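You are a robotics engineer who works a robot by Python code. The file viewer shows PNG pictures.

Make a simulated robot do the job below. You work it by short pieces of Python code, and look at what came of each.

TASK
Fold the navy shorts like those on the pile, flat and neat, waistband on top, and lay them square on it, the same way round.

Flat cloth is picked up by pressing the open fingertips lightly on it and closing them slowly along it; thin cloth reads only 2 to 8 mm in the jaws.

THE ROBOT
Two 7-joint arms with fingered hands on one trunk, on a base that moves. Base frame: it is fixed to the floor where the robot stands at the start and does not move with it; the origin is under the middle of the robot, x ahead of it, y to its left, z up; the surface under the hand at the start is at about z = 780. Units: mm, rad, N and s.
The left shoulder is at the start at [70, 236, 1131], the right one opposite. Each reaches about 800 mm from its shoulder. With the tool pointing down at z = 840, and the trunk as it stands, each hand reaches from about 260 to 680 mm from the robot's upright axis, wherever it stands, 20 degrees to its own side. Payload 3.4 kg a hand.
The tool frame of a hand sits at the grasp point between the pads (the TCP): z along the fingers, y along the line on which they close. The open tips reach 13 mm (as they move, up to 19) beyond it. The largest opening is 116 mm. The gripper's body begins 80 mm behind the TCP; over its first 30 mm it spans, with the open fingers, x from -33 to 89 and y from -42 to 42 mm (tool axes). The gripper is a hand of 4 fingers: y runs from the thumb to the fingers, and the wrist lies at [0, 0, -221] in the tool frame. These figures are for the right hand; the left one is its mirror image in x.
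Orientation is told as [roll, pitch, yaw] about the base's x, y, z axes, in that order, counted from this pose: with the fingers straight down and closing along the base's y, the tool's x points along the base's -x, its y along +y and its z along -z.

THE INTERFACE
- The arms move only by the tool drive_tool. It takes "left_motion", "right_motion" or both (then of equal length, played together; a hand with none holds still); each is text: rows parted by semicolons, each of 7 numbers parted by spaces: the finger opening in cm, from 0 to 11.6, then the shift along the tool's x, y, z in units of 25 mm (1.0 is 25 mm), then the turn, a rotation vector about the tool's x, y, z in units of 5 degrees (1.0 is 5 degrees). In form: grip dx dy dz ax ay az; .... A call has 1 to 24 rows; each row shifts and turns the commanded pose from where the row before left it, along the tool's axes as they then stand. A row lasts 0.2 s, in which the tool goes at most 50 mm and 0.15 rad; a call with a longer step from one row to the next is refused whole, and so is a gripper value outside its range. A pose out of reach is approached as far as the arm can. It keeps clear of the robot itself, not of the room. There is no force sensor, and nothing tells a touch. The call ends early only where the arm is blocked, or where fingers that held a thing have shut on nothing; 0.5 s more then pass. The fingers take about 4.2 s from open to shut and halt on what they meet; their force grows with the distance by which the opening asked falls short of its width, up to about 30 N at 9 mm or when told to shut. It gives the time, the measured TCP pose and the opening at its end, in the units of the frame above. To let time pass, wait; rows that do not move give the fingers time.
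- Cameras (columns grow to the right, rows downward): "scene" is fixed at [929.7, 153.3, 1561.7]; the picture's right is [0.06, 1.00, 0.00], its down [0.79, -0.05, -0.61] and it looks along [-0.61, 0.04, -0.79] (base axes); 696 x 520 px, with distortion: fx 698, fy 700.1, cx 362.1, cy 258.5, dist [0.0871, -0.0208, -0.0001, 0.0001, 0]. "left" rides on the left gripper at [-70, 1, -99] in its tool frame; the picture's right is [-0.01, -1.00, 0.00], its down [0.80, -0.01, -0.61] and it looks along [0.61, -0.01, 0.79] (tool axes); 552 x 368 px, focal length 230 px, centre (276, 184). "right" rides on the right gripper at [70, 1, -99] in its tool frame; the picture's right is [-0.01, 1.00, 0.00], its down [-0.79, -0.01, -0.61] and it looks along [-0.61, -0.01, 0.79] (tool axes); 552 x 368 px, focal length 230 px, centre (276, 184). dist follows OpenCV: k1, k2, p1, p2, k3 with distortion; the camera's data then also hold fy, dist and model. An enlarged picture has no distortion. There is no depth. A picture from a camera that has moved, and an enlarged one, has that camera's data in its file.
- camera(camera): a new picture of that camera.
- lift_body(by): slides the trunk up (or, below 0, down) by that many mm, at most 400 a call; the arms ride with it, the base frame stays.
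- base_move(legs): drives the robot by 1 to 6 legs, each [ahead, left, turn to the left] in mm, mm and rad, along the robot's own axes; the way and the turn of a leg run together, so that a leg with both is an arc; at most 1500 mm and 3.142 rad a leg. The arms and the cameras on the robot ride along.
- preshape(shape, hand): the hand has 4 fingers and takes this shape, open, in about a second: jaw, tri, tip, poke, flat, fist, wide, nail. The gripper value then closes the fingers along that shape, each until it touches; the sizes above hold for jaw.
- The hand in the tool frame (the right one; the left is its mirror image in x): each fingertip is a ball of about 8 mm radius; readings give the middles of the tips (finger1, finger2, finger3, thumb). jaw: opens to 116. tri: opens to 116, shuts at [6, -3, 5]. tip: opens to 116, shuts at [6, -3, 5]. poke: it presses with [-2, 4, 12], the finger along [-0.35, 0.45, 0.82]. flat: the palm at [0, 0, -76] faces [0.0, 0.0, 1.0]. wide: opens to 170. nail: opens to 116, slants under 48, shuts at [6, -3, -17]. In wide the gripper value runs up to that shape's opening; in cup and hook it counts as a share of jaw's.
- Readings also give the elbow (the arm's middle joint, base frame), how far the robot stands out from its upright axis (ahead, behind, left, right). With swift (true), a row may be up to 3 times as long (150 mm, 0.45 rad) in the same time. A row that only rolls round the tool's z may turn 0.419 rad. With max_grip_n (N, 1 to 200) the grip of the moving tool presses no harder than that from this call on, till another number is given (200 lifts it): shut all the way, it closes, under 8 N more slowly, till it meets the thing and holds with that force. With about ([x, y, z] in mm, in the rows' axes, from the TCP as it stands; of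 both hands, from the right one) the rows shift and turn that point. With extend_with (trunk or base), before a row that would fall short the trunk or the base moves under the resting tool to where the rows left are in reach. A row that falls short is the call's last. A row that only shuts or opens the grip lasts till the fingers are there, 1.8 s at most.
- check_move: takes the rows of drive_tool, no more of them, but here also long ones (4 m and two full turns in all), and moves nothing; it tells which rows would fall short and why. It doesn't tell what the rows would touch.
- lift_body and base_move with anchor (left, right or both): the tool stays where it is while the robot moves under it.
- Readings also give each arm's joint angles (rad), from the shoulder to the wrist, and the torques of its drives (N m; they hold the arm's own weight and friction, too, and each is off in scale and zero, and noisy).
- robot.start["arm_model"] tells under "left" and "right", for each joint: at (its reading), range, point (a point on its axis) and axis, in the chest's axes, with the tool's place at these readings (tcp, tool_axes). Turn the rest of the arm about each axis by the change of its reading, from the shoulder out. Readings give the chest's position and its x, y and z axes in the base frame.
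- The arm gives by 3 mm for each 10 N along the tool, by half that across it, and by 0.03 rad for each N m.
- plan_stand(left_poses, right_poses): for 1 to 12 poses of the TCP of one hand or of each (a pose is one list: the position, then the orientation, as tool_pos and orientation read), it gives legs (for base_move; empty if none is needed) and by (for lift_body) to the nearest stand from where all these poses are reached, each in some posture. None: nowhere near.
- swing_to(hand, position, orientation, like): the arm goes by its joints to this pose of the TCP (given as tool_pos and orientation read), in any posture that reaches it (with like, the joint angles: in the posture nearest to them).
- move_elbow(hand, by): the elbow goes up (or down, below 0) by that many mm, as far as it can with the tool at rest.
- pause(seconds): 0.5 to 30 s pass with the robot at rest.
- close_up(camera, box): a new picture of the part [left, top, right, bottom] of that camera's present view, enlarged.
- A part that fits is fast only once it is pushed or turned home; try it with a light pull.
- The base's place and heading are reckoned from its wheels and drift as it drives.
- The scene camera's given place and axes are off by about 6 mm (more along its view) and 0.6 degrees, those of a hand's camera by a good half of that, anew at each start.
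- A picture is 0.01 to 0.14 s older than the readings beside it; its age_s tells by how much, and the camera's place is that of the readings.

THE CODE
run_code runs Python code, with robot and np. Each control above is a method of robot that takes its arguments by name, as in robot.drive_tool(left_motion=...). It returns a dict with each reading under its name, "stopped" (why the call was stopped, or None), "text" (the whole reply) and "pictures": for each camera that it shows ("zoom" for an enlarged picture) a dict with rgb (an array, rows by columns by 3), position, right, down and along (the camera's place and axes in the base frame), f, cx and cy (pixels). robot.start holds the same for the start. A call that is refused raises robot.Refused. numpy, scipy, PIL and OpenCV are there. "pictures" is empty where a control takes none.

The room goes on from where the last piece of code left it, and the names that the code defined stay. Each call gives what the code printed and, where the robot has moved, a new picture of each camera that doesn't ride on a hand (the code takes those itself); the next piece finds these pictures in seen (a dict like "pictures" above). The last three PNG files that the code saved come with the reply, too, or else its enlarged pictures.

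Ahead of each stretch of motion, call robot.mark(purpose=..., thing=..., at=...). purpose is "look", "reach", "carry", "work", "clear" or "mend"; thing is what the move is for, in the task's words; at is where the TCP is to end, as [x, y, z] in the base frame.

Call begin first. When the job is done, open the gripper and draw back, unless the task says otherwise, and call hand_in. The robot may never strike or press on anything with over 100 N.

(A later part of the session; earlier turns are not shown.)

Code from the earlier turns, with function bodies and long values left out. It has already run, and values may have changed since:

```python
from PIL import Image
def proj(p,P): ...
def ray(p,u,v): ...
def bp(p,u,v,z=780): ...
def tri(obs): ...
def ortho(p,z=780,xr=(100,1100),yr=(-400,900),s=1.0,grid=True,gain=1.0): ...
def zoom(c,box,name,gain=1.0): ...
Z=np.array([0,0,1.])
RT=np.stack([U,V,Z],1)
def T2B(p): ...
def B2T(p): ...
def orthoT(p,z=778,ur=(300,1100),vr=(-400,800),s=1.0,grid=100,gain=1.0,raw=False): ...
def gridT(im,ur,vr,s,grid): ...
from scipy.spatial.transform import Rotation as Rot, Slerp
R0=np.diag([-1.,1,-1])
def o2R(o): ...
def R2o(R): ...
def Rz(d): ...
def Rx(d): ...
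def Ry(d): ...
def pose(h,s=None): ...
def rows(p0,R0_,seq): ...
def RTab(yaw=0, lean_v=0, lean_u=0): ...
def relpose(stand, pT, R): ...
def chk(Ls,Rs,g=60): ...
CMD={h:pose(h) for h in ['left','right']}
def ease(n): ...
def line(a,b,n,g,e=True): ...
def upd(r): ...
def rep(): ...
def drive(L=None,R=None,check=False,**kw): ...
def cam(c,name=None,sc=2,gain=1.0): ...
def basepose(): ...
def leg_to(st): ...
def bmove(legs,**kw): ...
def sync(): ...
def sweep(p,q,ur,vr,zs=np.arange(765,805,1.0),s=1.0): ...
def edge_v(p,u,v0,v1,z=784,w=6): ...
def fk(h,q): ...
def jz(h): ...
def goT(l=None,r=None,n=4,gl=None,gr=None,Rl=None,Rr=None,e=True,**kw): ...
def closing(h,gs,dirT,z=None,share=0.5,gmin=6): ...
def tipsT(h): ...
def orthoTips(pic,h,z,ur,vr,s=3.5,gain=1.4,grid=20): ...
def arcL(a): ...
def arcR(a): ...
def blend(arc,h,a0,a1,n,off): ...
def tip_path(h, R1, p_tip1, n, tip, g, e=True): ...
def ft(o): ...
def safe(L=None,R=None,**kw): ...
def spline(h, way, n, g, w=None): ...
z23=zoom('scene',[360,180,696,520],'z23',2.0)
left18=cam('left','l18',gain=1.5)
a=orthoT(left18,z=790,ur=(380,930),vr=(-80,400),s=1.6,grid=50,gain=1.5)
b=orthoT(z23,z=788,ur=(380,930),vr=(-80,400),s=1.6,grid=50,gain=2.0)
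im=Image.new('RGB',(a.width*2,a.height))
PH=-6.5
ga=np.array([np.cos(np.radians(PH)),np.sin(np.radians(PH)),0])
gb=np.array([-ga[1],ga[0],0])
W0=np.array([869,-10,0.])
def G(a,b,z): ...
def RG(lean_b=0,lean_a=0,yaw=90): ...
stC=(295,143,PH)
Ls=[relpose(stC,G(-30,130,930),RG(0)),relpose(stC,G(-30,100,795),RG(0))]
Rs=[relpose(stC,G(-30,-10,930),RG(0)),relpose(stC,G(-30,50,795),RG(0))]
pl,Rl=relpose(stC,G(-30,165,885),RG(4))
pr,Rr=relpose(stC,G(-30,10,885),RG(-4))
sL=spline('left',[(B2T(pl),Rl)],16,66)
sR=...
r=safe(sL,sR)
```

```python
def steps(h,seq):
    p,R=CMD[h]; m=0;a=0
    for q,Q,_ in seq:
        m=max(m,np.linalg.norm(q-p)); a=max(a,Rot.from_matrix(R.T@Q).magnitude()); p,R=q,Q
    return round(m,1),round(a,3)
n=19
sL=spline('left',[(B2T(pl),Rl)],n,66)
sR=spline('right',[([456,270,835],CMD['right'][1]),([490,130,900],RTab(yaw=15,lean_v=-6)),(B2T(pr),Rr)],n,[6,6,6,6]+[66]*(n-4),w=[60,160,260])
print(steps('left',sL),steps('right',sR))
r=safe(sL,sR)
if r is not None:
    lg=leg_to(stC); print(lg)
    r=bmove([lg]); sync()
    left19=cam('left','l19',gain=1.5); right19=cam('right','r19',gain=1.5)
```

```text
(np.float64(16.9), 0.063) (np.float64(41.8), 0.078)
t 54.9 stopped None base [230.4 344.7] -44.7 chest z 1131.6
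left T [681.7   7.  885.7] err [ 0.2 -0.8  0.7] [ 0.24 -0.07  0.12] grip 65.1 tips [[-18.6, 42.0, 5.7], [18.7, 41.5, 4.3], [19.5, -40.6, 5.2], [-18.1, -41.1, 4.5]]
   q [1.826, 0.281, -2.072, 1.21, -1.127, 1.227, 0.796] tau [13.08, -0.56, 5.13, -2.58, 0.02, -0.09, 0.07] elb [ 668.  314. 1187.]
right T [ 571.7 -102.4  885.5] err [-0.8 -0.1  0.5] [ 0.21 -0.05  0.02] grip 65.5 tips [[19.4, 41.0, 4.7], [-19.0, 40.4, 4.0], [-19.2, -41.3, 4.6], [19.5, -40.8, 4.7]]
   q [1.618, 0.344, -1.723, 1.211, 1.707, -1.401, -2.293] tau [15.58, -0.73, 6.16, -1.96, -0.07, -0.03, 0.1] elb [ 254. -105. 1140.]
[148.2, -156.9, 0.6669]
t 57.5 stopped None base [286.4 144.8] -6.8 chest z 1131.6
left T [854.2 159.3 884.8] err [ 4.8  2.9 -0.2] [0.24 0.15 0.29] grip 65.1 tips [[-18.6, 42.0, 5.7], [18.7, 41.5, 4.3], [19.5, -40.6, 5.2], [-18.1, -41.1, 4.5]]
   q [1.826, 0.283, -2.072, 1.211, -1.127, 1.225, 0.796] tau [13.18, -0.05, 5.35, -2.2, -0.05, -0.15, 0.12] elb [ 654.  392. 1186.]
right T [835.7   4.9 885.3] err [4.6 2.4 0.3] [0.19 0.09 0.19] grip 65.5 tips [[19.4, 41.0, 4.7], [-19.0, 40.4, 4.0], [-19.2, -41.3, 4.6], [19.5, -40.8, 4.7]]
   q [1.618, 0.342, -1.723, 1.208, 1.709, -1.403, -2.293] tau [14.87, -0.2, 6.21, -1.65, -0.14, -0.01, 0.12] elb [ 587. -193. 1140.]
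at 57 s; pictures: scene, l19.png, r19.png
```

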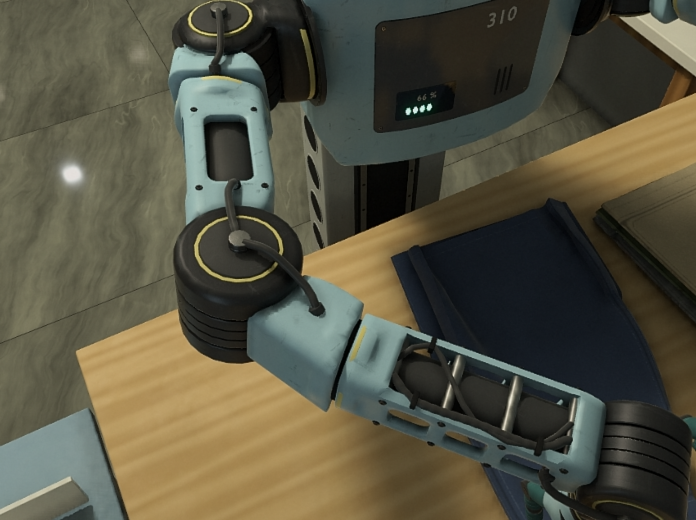

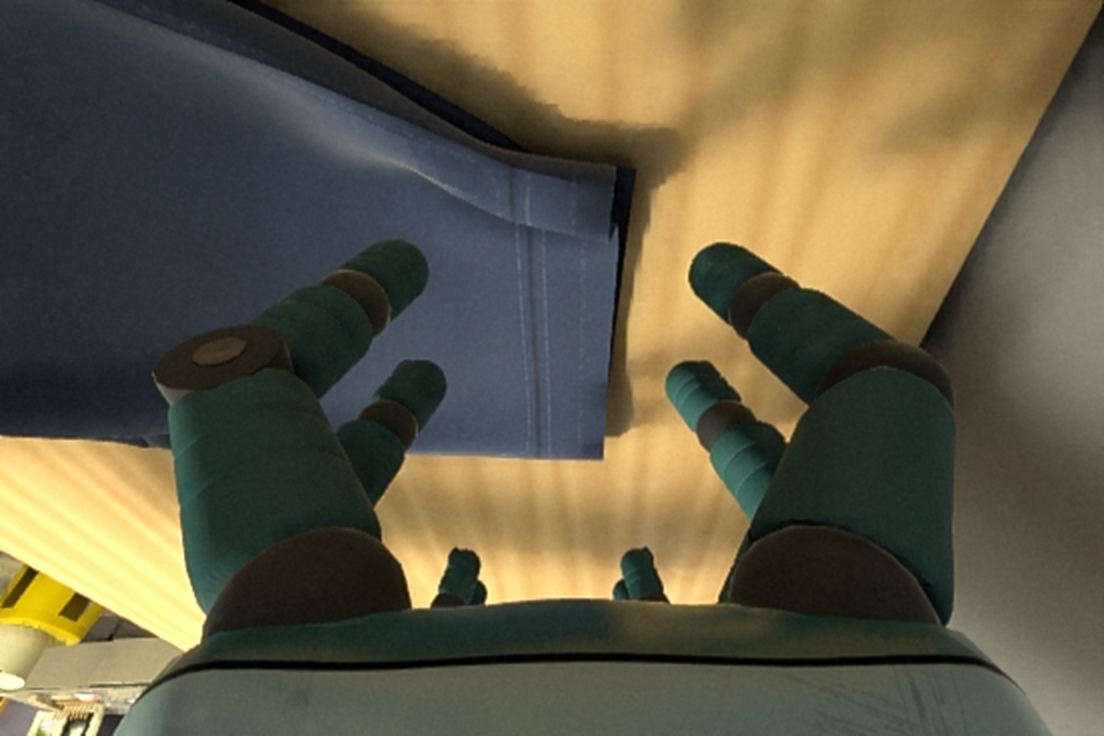

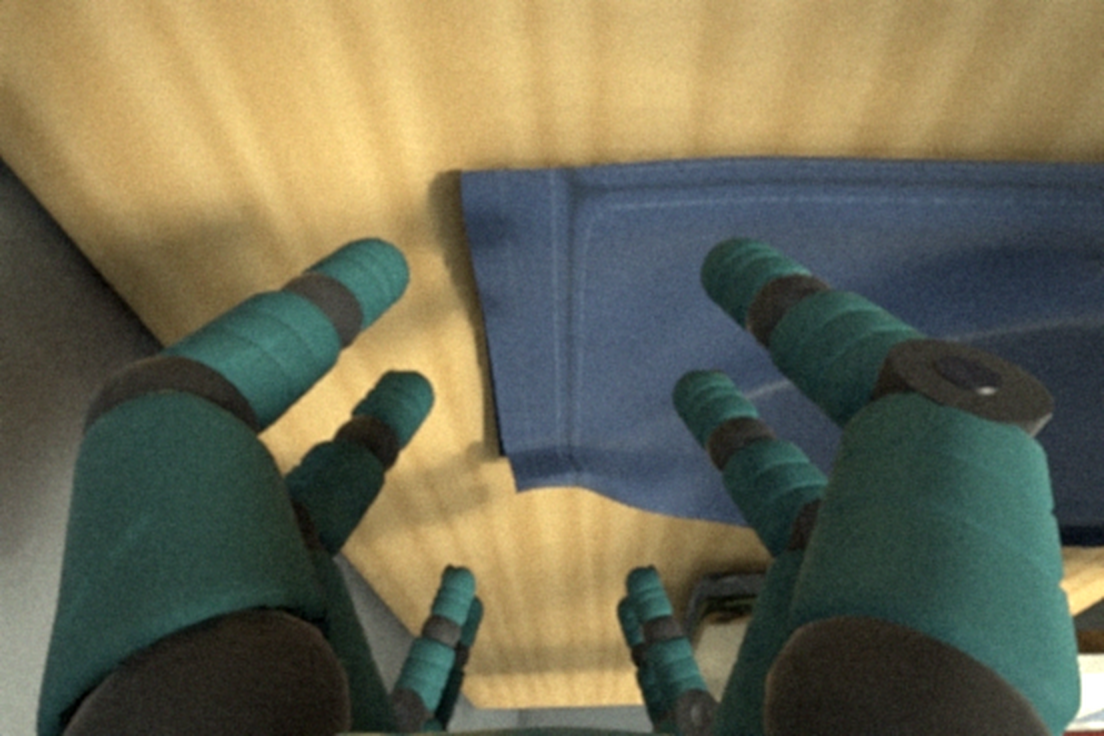

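```python
print('fold corner top',ft([(left19,603/2,460/2),(right19,461/2,171/2)]))
print('outer roll corner',ft([(left19,612/2,238/2),(right19,516/2,492/2)]))
print('lower corner',B2T(bp(left19,635/2,169/2,788)).round(1),'upper',B2T(bp(left19,616/2,166/2,797)).round(1))
z25=zoom('left',[225,55,360,145],'z25',2.0)
a=orthoTips(left19,['left','right'],790,(740,940),(-60,240),s=2.5,grid=20,gain=1.6); b=orthoTips(right19,['left','right'],795,(740,940),(-60,240),s=2.5,grid=20,gain=1.6)
im=Image.new('RGB',(a.width*2,a.height)); im.paste(a,(0,0)); im.paste(b,(a.width,0)); im.save('a.png')
```

```text
fold corner top (array([869.8, -13.2, 788.9]), [array([0.4, 0.1]), array([ 0.7, -0. ])])
outer roll corner (array([876.3, 160.6, 823.2]), [array([1.2, 0.1]), array([ 0.8, -0.1])])
lower corner [888.2 172.4 788. ] upper [879.7 177.3 797. ]
z25 (368, 552, 3) {'position': array([681.4, 578.6, 979.5]), 'right': array([ 0.9457,  0.325 , -0.0032]), 'down': array([ 0.247 , -0.7123,  0.6569]), 'along': array([ 0.2112, -0.6221, -0.7539]), 'f': 939.5, 'cx': 208.5, 'cy': 527.5, 'age_s': 0.047}
at 57 s; pictures: z25.png, a.png
```

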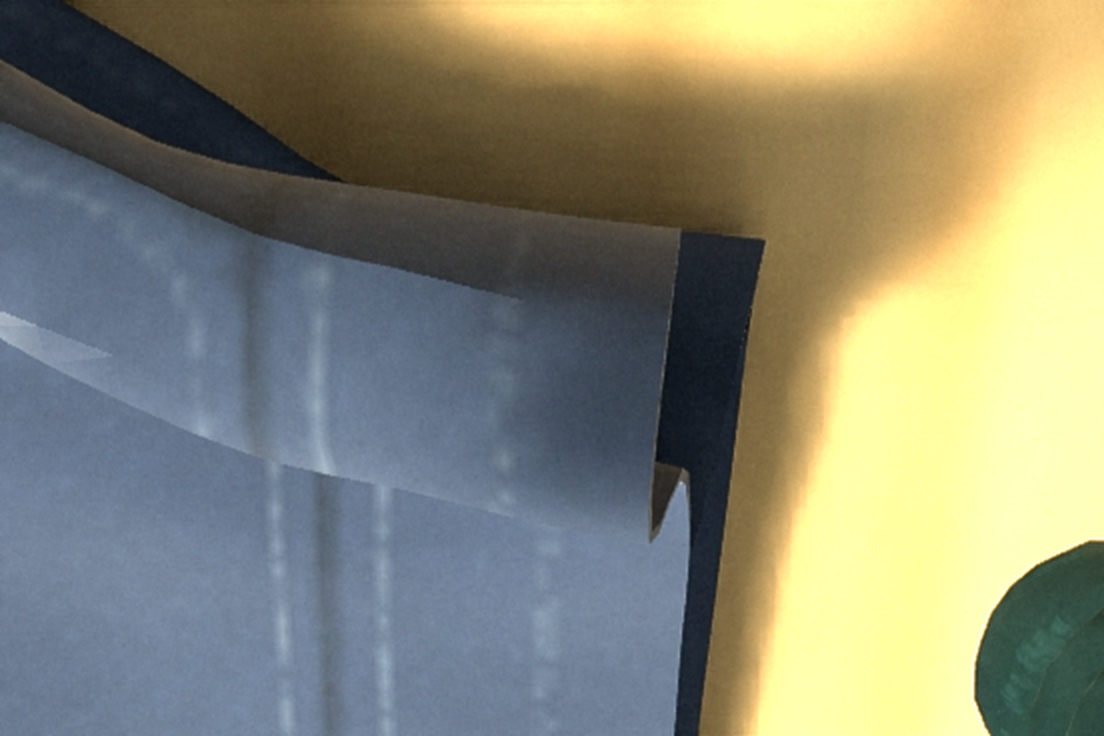

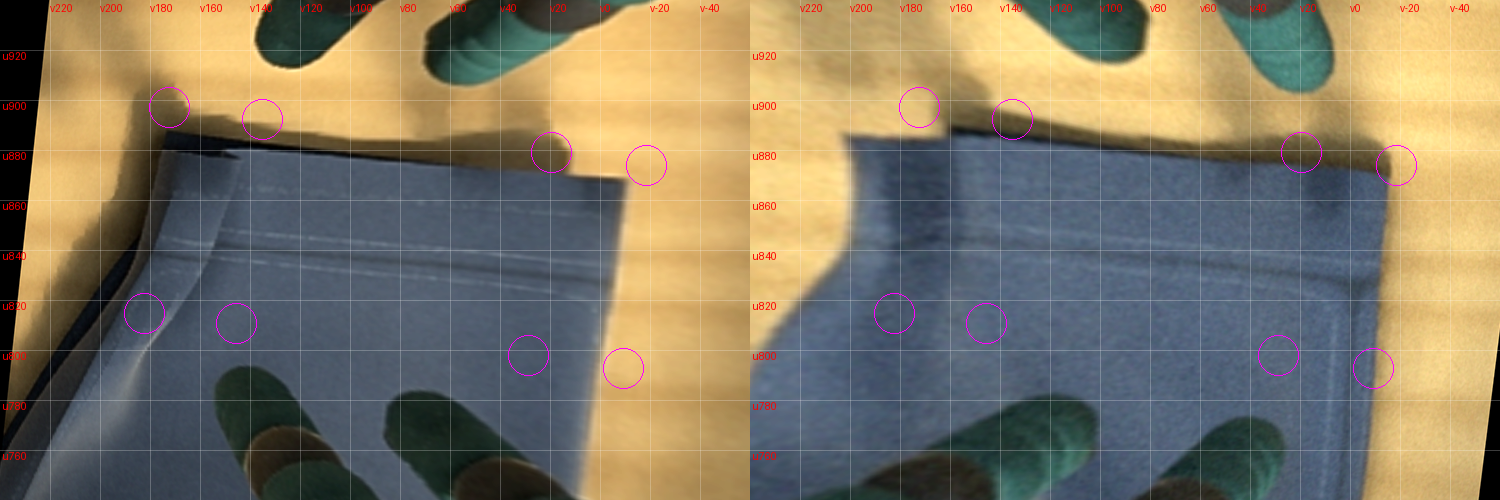

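```python
W0=np.array([869,-11,0.])
RL2=RG(2,3); RR2=RG(-2,3)
sL=spline('left',[(G(-29,144,830),RL2),(G(-29,144,795),RL2)],8,66)
sR=spline('right',[(G(-29,29,830),RR2),(G(-29,29,795),RR2)],8,66)
robot.mark(purpose='reach',thing='navy shorts, waistband',at=[float(x) for x in T2B(G(-29,144,795))])
r=safe(sL,sR)
if r is not None:
    print(tipsT('left').round(1),tipsT('right').round(1))
    left20=cam('left','l20',gain=1.6); right20=cam('right','r20',gain=1.6)
```

```text
t 59.3 stopped None base [286.5 144.7] -6.8 chest z 1131.8
left T [856.2 135.3 795.9] err [-0.3 -0.   0.9] [-0.15  0.23  0.07] grip 65.1 tips [[-18.6, 42.0, 5.7], [18.7, 41.5, 4.3], [19.5, -40.6, 5.2], [-18.1, -41.1, 4.5]]
   q [1.593, 0.093, -2.094, 0.906, -1.143, 1.197, 0.716] tau [12.56, -0.77, 4.26, -2.37, -0.04, -0.11, 0.01] elb [ 658.  340. 1124.]
right T [843.5  21.5 796.5] err [0.1 0.4 1.5] [ 0.14  0.19 -0.09] grip 65.5 tips [[19.4, 41.0, 4.7], [-19.0, 40.4, 4.0], [-19.2, -41.3, 4.6], [19.5, -40.8, 4.7]]
   q [1.436, 0.152, -1.747, 0.904, 1.649, -1.347, -2.396] tau [13.04, -1.3, 4.06, -0.87, -0.02, 0.19, 0.09] elb [ 598. -142. 1090.]
[[816.3 158.4 791.9]
 [812.7 121.3 794.6]
 [894.  111.2 789.2]
 [898.7 148.5 788.4]] [[800.4   7.1 793.4]
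 [805.4  45.1 795.5]
 [886.5  36.1 790.3]
 [881.5  -2.2 788.8]]
at 59 s; pictures: scene, l20.png, r20.png
```

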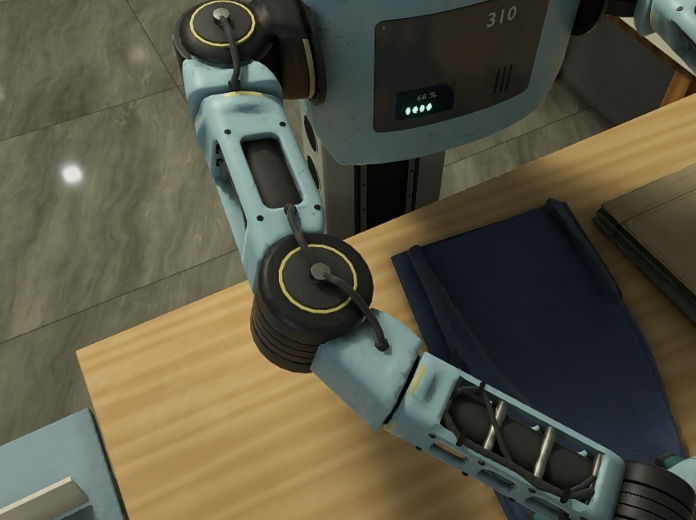

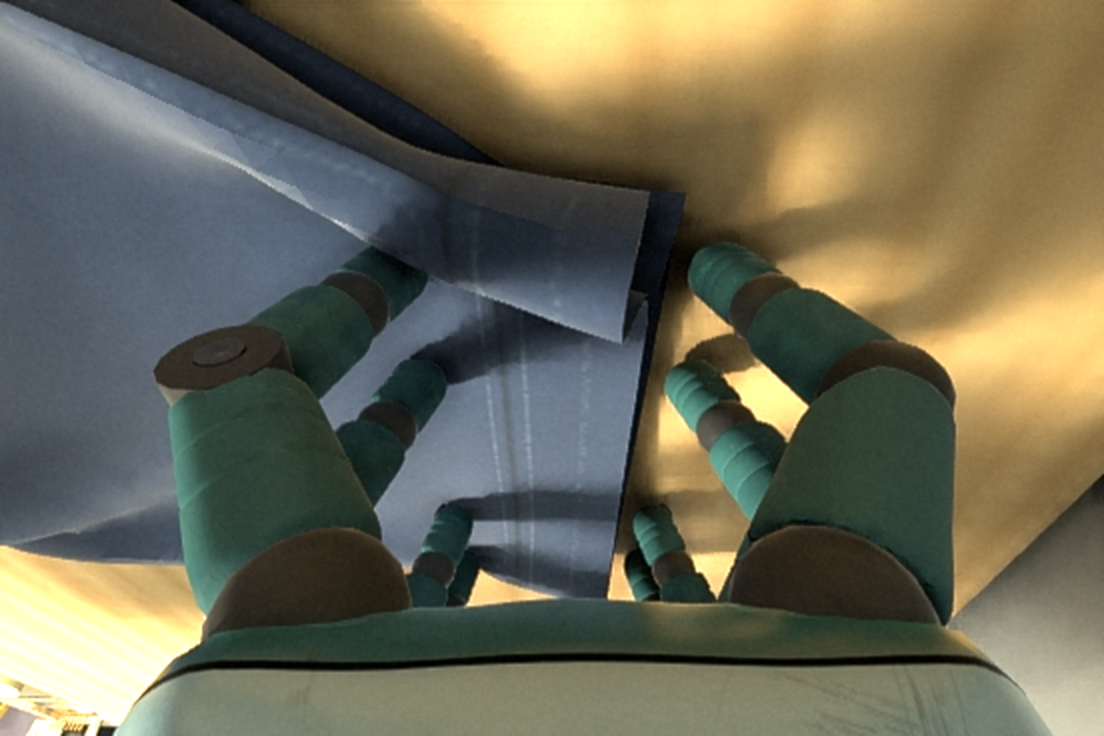

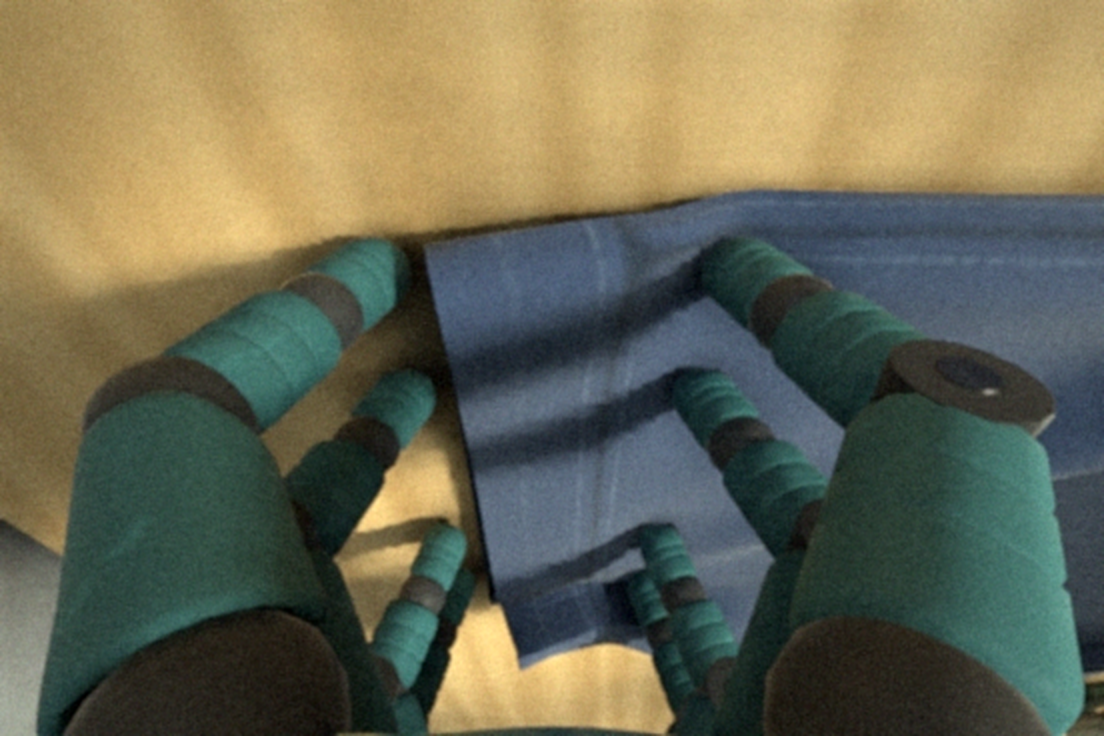

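```python
def sweep_close(h,gs,sh,d,z):
    p,R=CMD[h]; out=[]
    for g,s in zip(gs,sh):
        q=p+T2B(d)*s; q[2]=z; out.append((q,R,g))
    return out
gs=[66,66,61,56,51,46,41,36]; sh=[0,2,4.5,7,9.5,12,14,15]
r=drive(sweep_close('left',gs,sh,-ga,792),sweep_close('right',gs,sh,-ga,793.5))
print(tipsT('left').round(1),tipsT('right').round(1))
left21=cam('left','l21',gain=1.6); right21=cam('right','r21',gain=1.6)
```

```text
t 61.5 stopped None base [286.5 144.7] -6.8 chest z 1130.8
left T [841.5 136.8 795.9] err [-0.  -0.3  3.9] [-0.03 -0.19 -0.09] grip 37.4 tips [[-18.5, 27.0, 4.5], [18.4, 30.6, 5.0], [19.0, -26.4, 5.2], [-17.9, -26.5, 4.8]]
   q [1.628, 0.136, -2.108, 1.031, -1.164, 1.162, 0.784] tau [9.54, -0.09, 3.01, -2.1, -0.1, 0.04, 0.09] elb [ 660.  352. 1132.]
right T [828.9  23.2 796.6] err [0.3 0.4 3.1] [0.02 0.09 0.02] grip 36.6 tips [[19.0, 26.2, 5.3], [-19.2, 29.9, 5.2], [-18.5, -25.8, 5.5], [19.6, -26.1, 4.3]]
   q [1.464, 0.201, -1.789, 1.023, 1.667, -1.323, -2.332] tau [10.84, -1.43, 3.89, -0.93, 0.21, -0.37, 0.05] elb [ 597. -156. 1095.]
[[816.6 158.1 792.1]
 [808.8 121.9 793.1]
 [865.3 114.7 790.1]
 [869.6 151.3 789.2]] [[800.4   7.4 792.1]
 [801.1  45.8 793.7]
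 [856.3  38.9 790.4]
 [852.3   1.  790.2]]
at 62 s; pictures: scene, l21.png, r21.png
```

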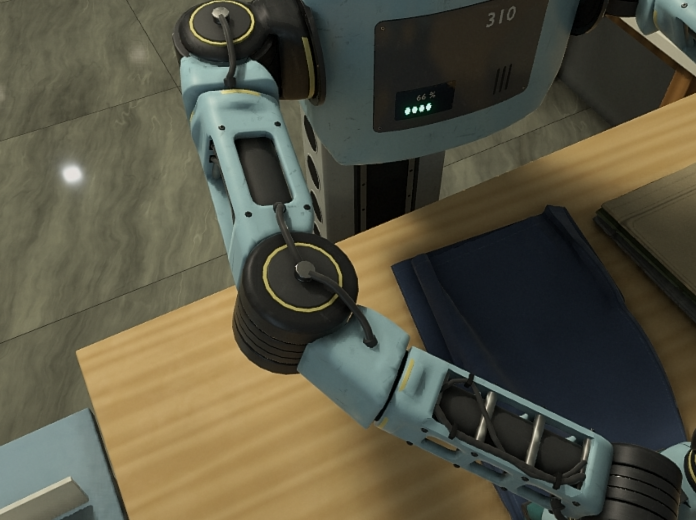

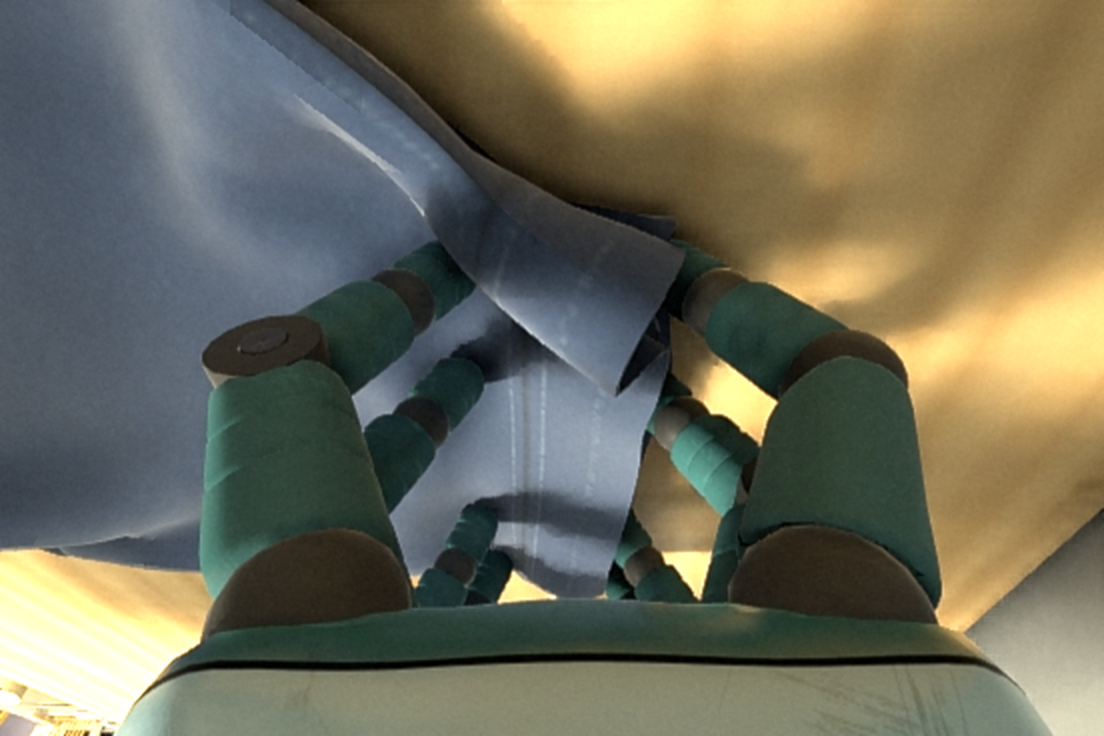

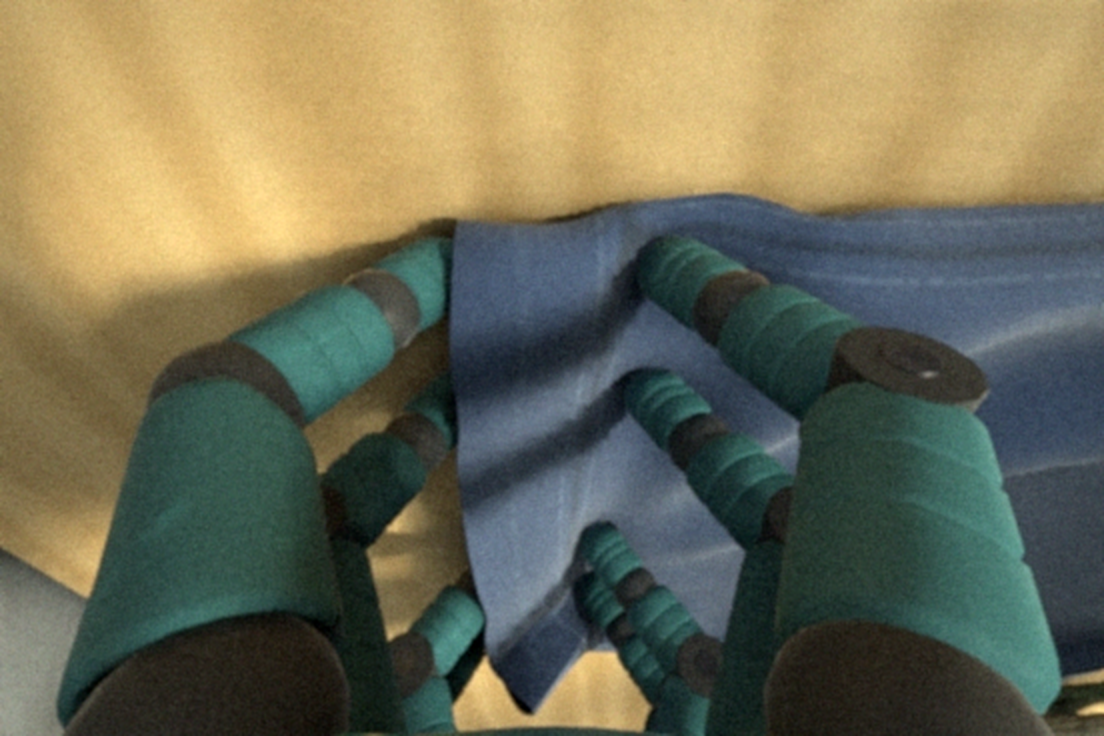

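```python
z26=zoom('left',[270,85,400,225],'z26',2.6)
z27=zoom('right',[170,90,300,240],'z27',2.4)
z28=zoom('right',[180,260,320,368],'z28',2.4)
print(B2T(bp(left20,684/2,193/2,786)).round(1),B2T(bp(left21,675/2,217/2,786)).round(1),B2T(bp(left21,675/2,217/2,795)).round(1))
```

```text
z26 (368, 552, 3) {'position': array([684.4, 551.3, 891.4]), 'right': array([ 0.9448,  0.3235, -0.0519]), 'down': array([ 0.282 , -0.7225,  0.6312]), 'along': array([ 0.1667, -0.6111, -0.7738]), 'f': 604.0, 'cx': 120.9, 'cy': 260.2, 'age_s': 0.049}
z27 (368, 552, 3) {'position': array([769.4, 303.6, 892.6]), 'right': array([-0.9495, -0.3088,  0.0557]), 'down': array([-0.2055,  0.7462,  0.6333]), 'along': array([-0.2371,  0.5899, -0.7719]), 'f': 563.7, 'cx': 376.6, 'cy': 230.6, 'age_s': 0.023}
z28 (368, 552, 3) {'position': array([769.4, 303.6, 892.6]), 'right': array([-0.9495, -0.3088,  0.0557]), 'down': array([-0.2055,  0.7462,  0.6333]), 'along': array([-0.2371,  0.5899, -0.7719]), 'f': 783.0, 'cx': 364.6, 'cy': -259.0, 'age_s': 0.023}
[889.  171.5 786. ] [872.9 167.2 786. ] [871.3 170.8 795. ]
at 62 s; pictures: z26.png, z27.png, z28.png
```

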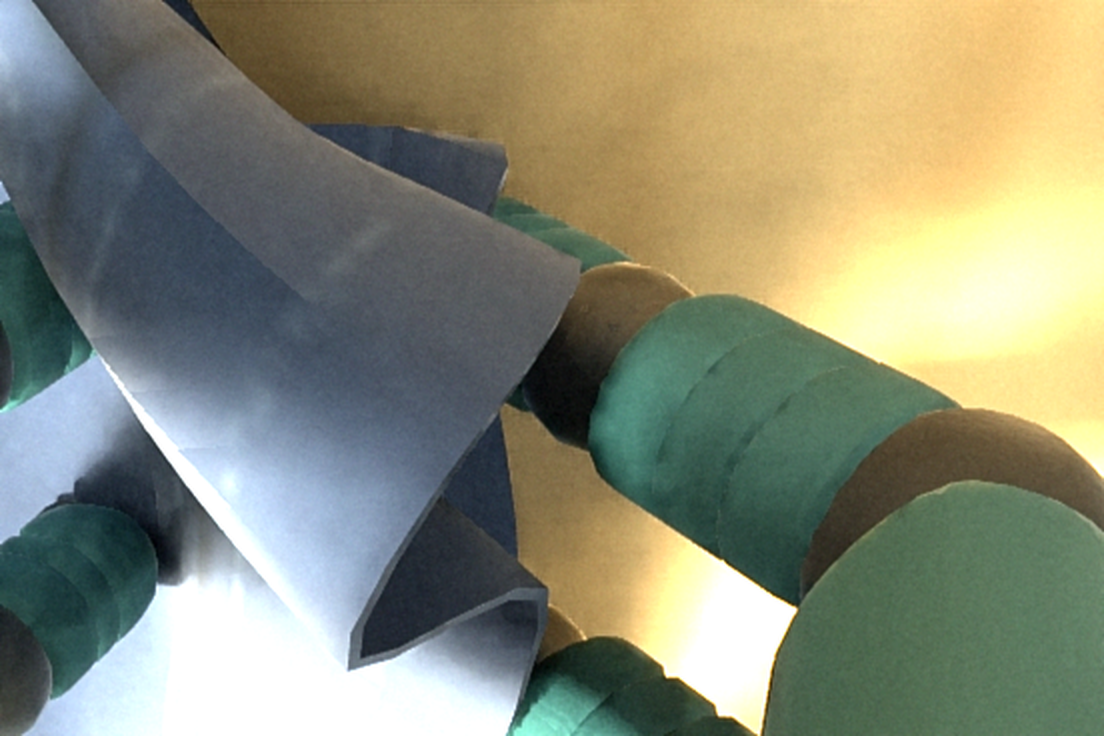

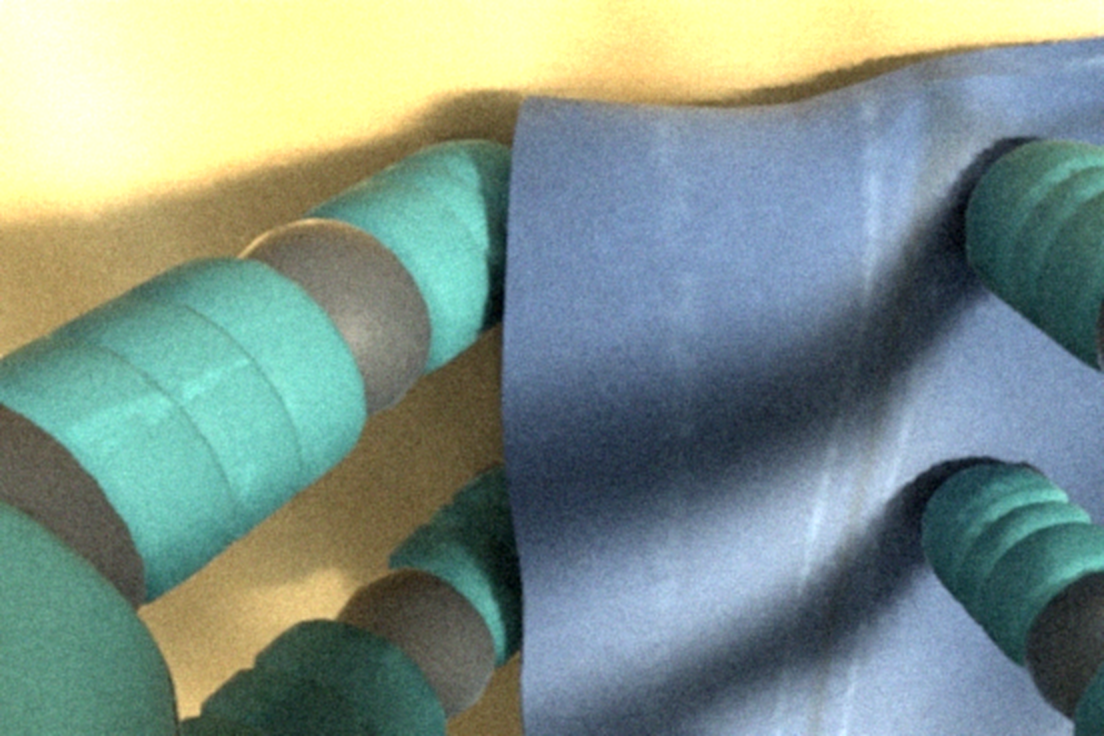

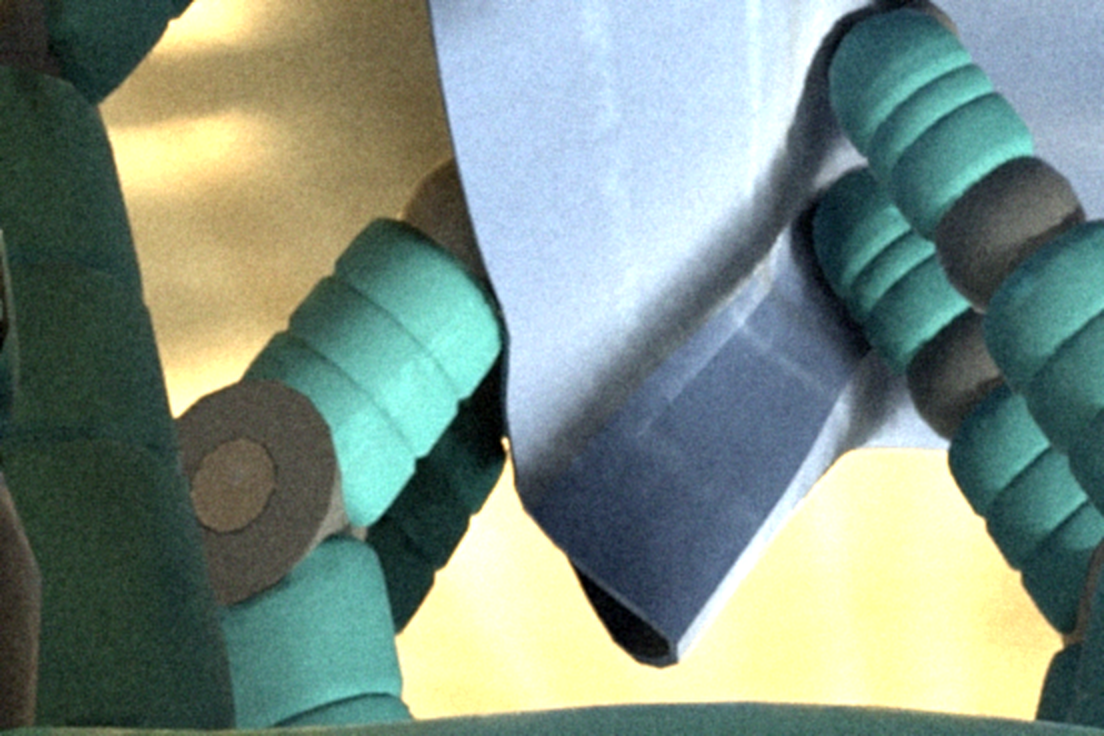

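```python
gs=[31,26,21,16,11,5,0,0]; sh=[3.5,6,8.5,11,13,14.5,15,15]
r=drive(sweep_close('left',gs,sh,-ga,792.5),sweep_close('right',gs,sh,-ga,793.5))
print(tipsT('left').round(1),tipsT('right').round(1))
left22=cam('left','l22',gain=1.8); right22=cam('right','r22',gain=1.8)
z29=zoom('left',[200,70,380,230],'z29',2.6)
```

```text
t 64.6 stopped None base [286.5 144.7] -6.8 chest z 1130.7
left T [827.4 137.6 795.1] err [ 0.7 -1.1  2.6] [-0.03 -0.19  0.02] grip 18.9 tips [[-18.6, 8.1, 1.1], [19.1, 8.9, 1.0], [19.1, -9.9, 1.5], [-17.5, -12.2, 1.5]]
   q [1.655, 0.173, -2.121, 1.14, -1.183, 1.134, 0.846] tau [10.16, 0.48, 2.61, -1.65, -0.21, 0.57, 0.06] elb [ 660.  362. 1139.]
right T [814.3  25.3 795.7] err [0.6 0.8 2.2] [ 0.22 -0.1  -0.1 ] grip 17.8 tips [[19.5, 6.8, 0.2], [-18.7, 8.0, 1.6], [-18.6, -7.7, 0.7], [18.1, -10.7, 0.7]]
   q [1.471, 0.253, -1.792, 1.141, 1.648, -1.307, -2.262] tau [11.97, 0.31, 3.96, -1.47, -0.16, -0.69, 0.05] elb [ 594. -170. 1097.]
[[821.4 157.  793.7]
 [816.3 119.7 795.2]
 [835.  117.5 793.8]
 [841.4 153.6 792.4]] [[805.3   6.8 795.1]
 [808.4  44.9 795.2]
 [824.   43.  795.3]
 [822.8   6.2 793.8]]
z29 (368, 552, 3) {'position': array([671.6, 546.1, 891.9]), 'right': array([ 0.945 ,  0.3233, -0.049 ]), 'down': array([ 0.28  , -0.723 ,  0.6315]), 'along': array([ 0.1687, -0.6105, -0.7738]), 'f': 528.5, 'cx': 243.8, 'cy': 262.2, 'age_s': 0.034}
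at 65 s; pictures: scene, l22.png, r22.png, z29.png
```

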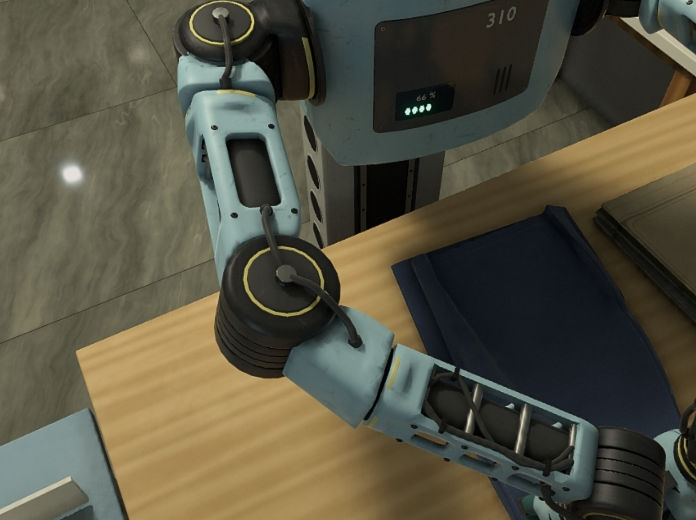

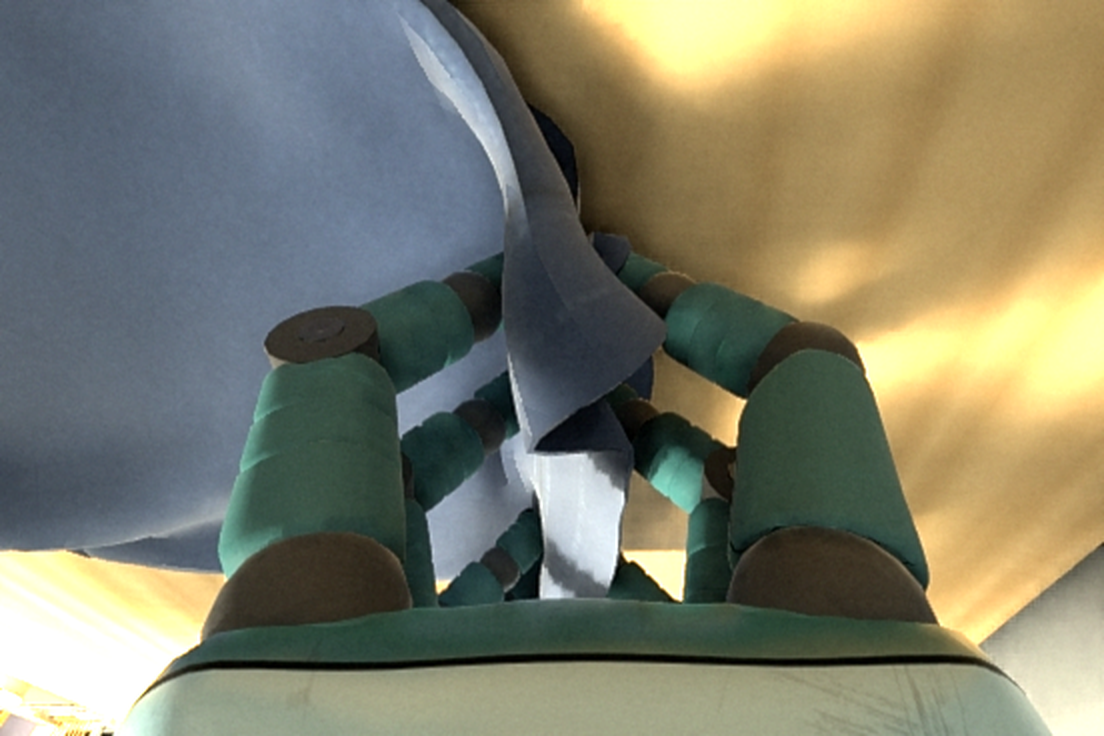

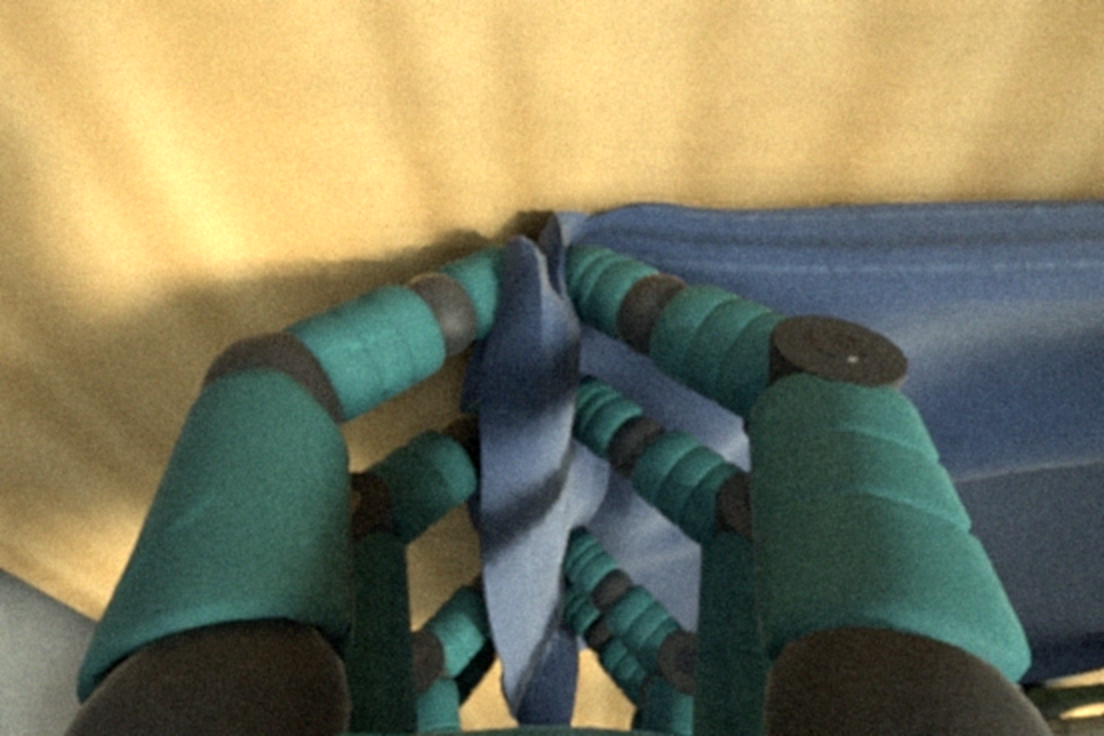

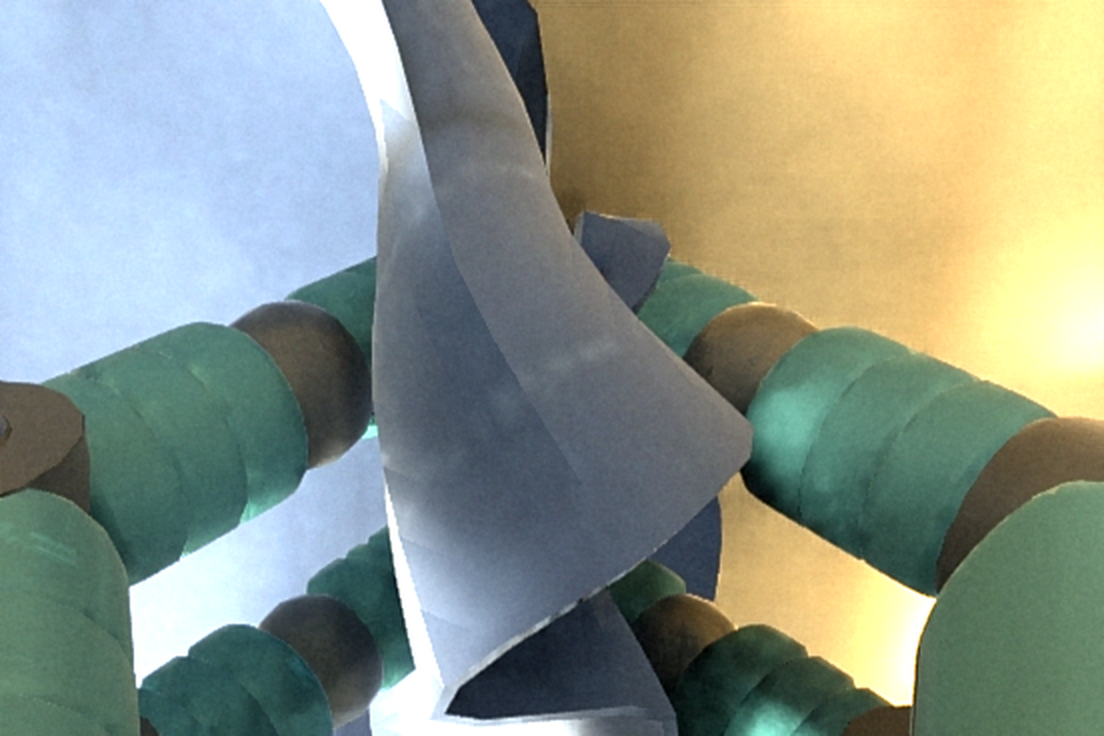

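```python
def Ginv(pT):
    d=np.asarray(pT)-W0; return np.array([d@ga,d@gb,pT[2]])
gl=Ginv(B2T(CMD['left'][0])); gr=Ginv(B2T(CMD['right'][0])); print(gl,gr)
AF=-274
def wp(b,ln):
    return [(G(-85,b,832),RG(ln,2)),(G(-170,b,918),RG(ln,0)),(G(-232,b,975),RG(ln,-3)),(G(-268,b,993),RG(ln,-8))]
sL=spline('left',wp(gl[1],2),15,0); sR=spline('right',wp(gr[1],-2),15,0)
print(steps('left',sL))
robot.mark(purpose='work',thing='navy shorts, fold the waist half over the legs',at=[float(x) for x in T2B(G(-485,gl[1],812))])
r=safe(sL,sR)
if r is not None:
    left23=cam('left','l23',gain=1.8); right23=cam('right','r23',gain=1.8)
    z30=zoom('scene',[340,130,696,520],'z30',2.0)
```

```text
[-59.  144.  792.5] [-59.   29.  793.5]
(np.float64(29.4), 0.035)
t 68.1 stopped None base [286.5 144.7] -6.8 chest z 1131.8
left T [618.5 161.9 992.7] err [-0.6 -0.5 -0.3] [-0.27  0.24  0.01] grip 18.5 tips [[-18.6, 8.1, 1.1], [19.1, 8.9, 1.0], [18.3, -8.8, 1.5], [-17.5, -12.2, 1.5]]
   q [2.372, 0.532, -1.957, 2.285, -1.134, 1.171, 1.569] tau [7.82, 0.86, 4.54, -3.1, -0.1, 0.67, 0.04] elb [ 579.  465. 1303.]
right T [605.7  48.6 992.7] err [-0.3  0.4 -0.3] [-0.   -0.08  0.19] grip 17.4 tips [[18.6, 5.9, 0.4], [-18.7, 8.0, 1.6], [-18.6, -7.7, 0.7], [18.1, -10.7, 0.7]]
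   q [1.932, 0.62, -1.581, 2.293, 1.777, -1.504, -1.475] tau [9.84, -0.46, 5.28, -2.96, -0.18, -0.69, 0.08] elb [ 537. -258. 1216.]
z30 (517, 696, 3) {'position': array([ 929.7,  153.3, 1561.7]), 'right': array([0.0581, 0.9983, 0.    ]), 'down': array([ 0.793 , -0.0461, -0.6075]), 'along': array([-0.6065,  0.0353, -0.7943]), 'f': 936.6, 'cx': 218.8, 'cy': 171.3, 'age_s': 0.029}
at 69 s; pictures: scene, l23.png, r23.png, z30.png
```

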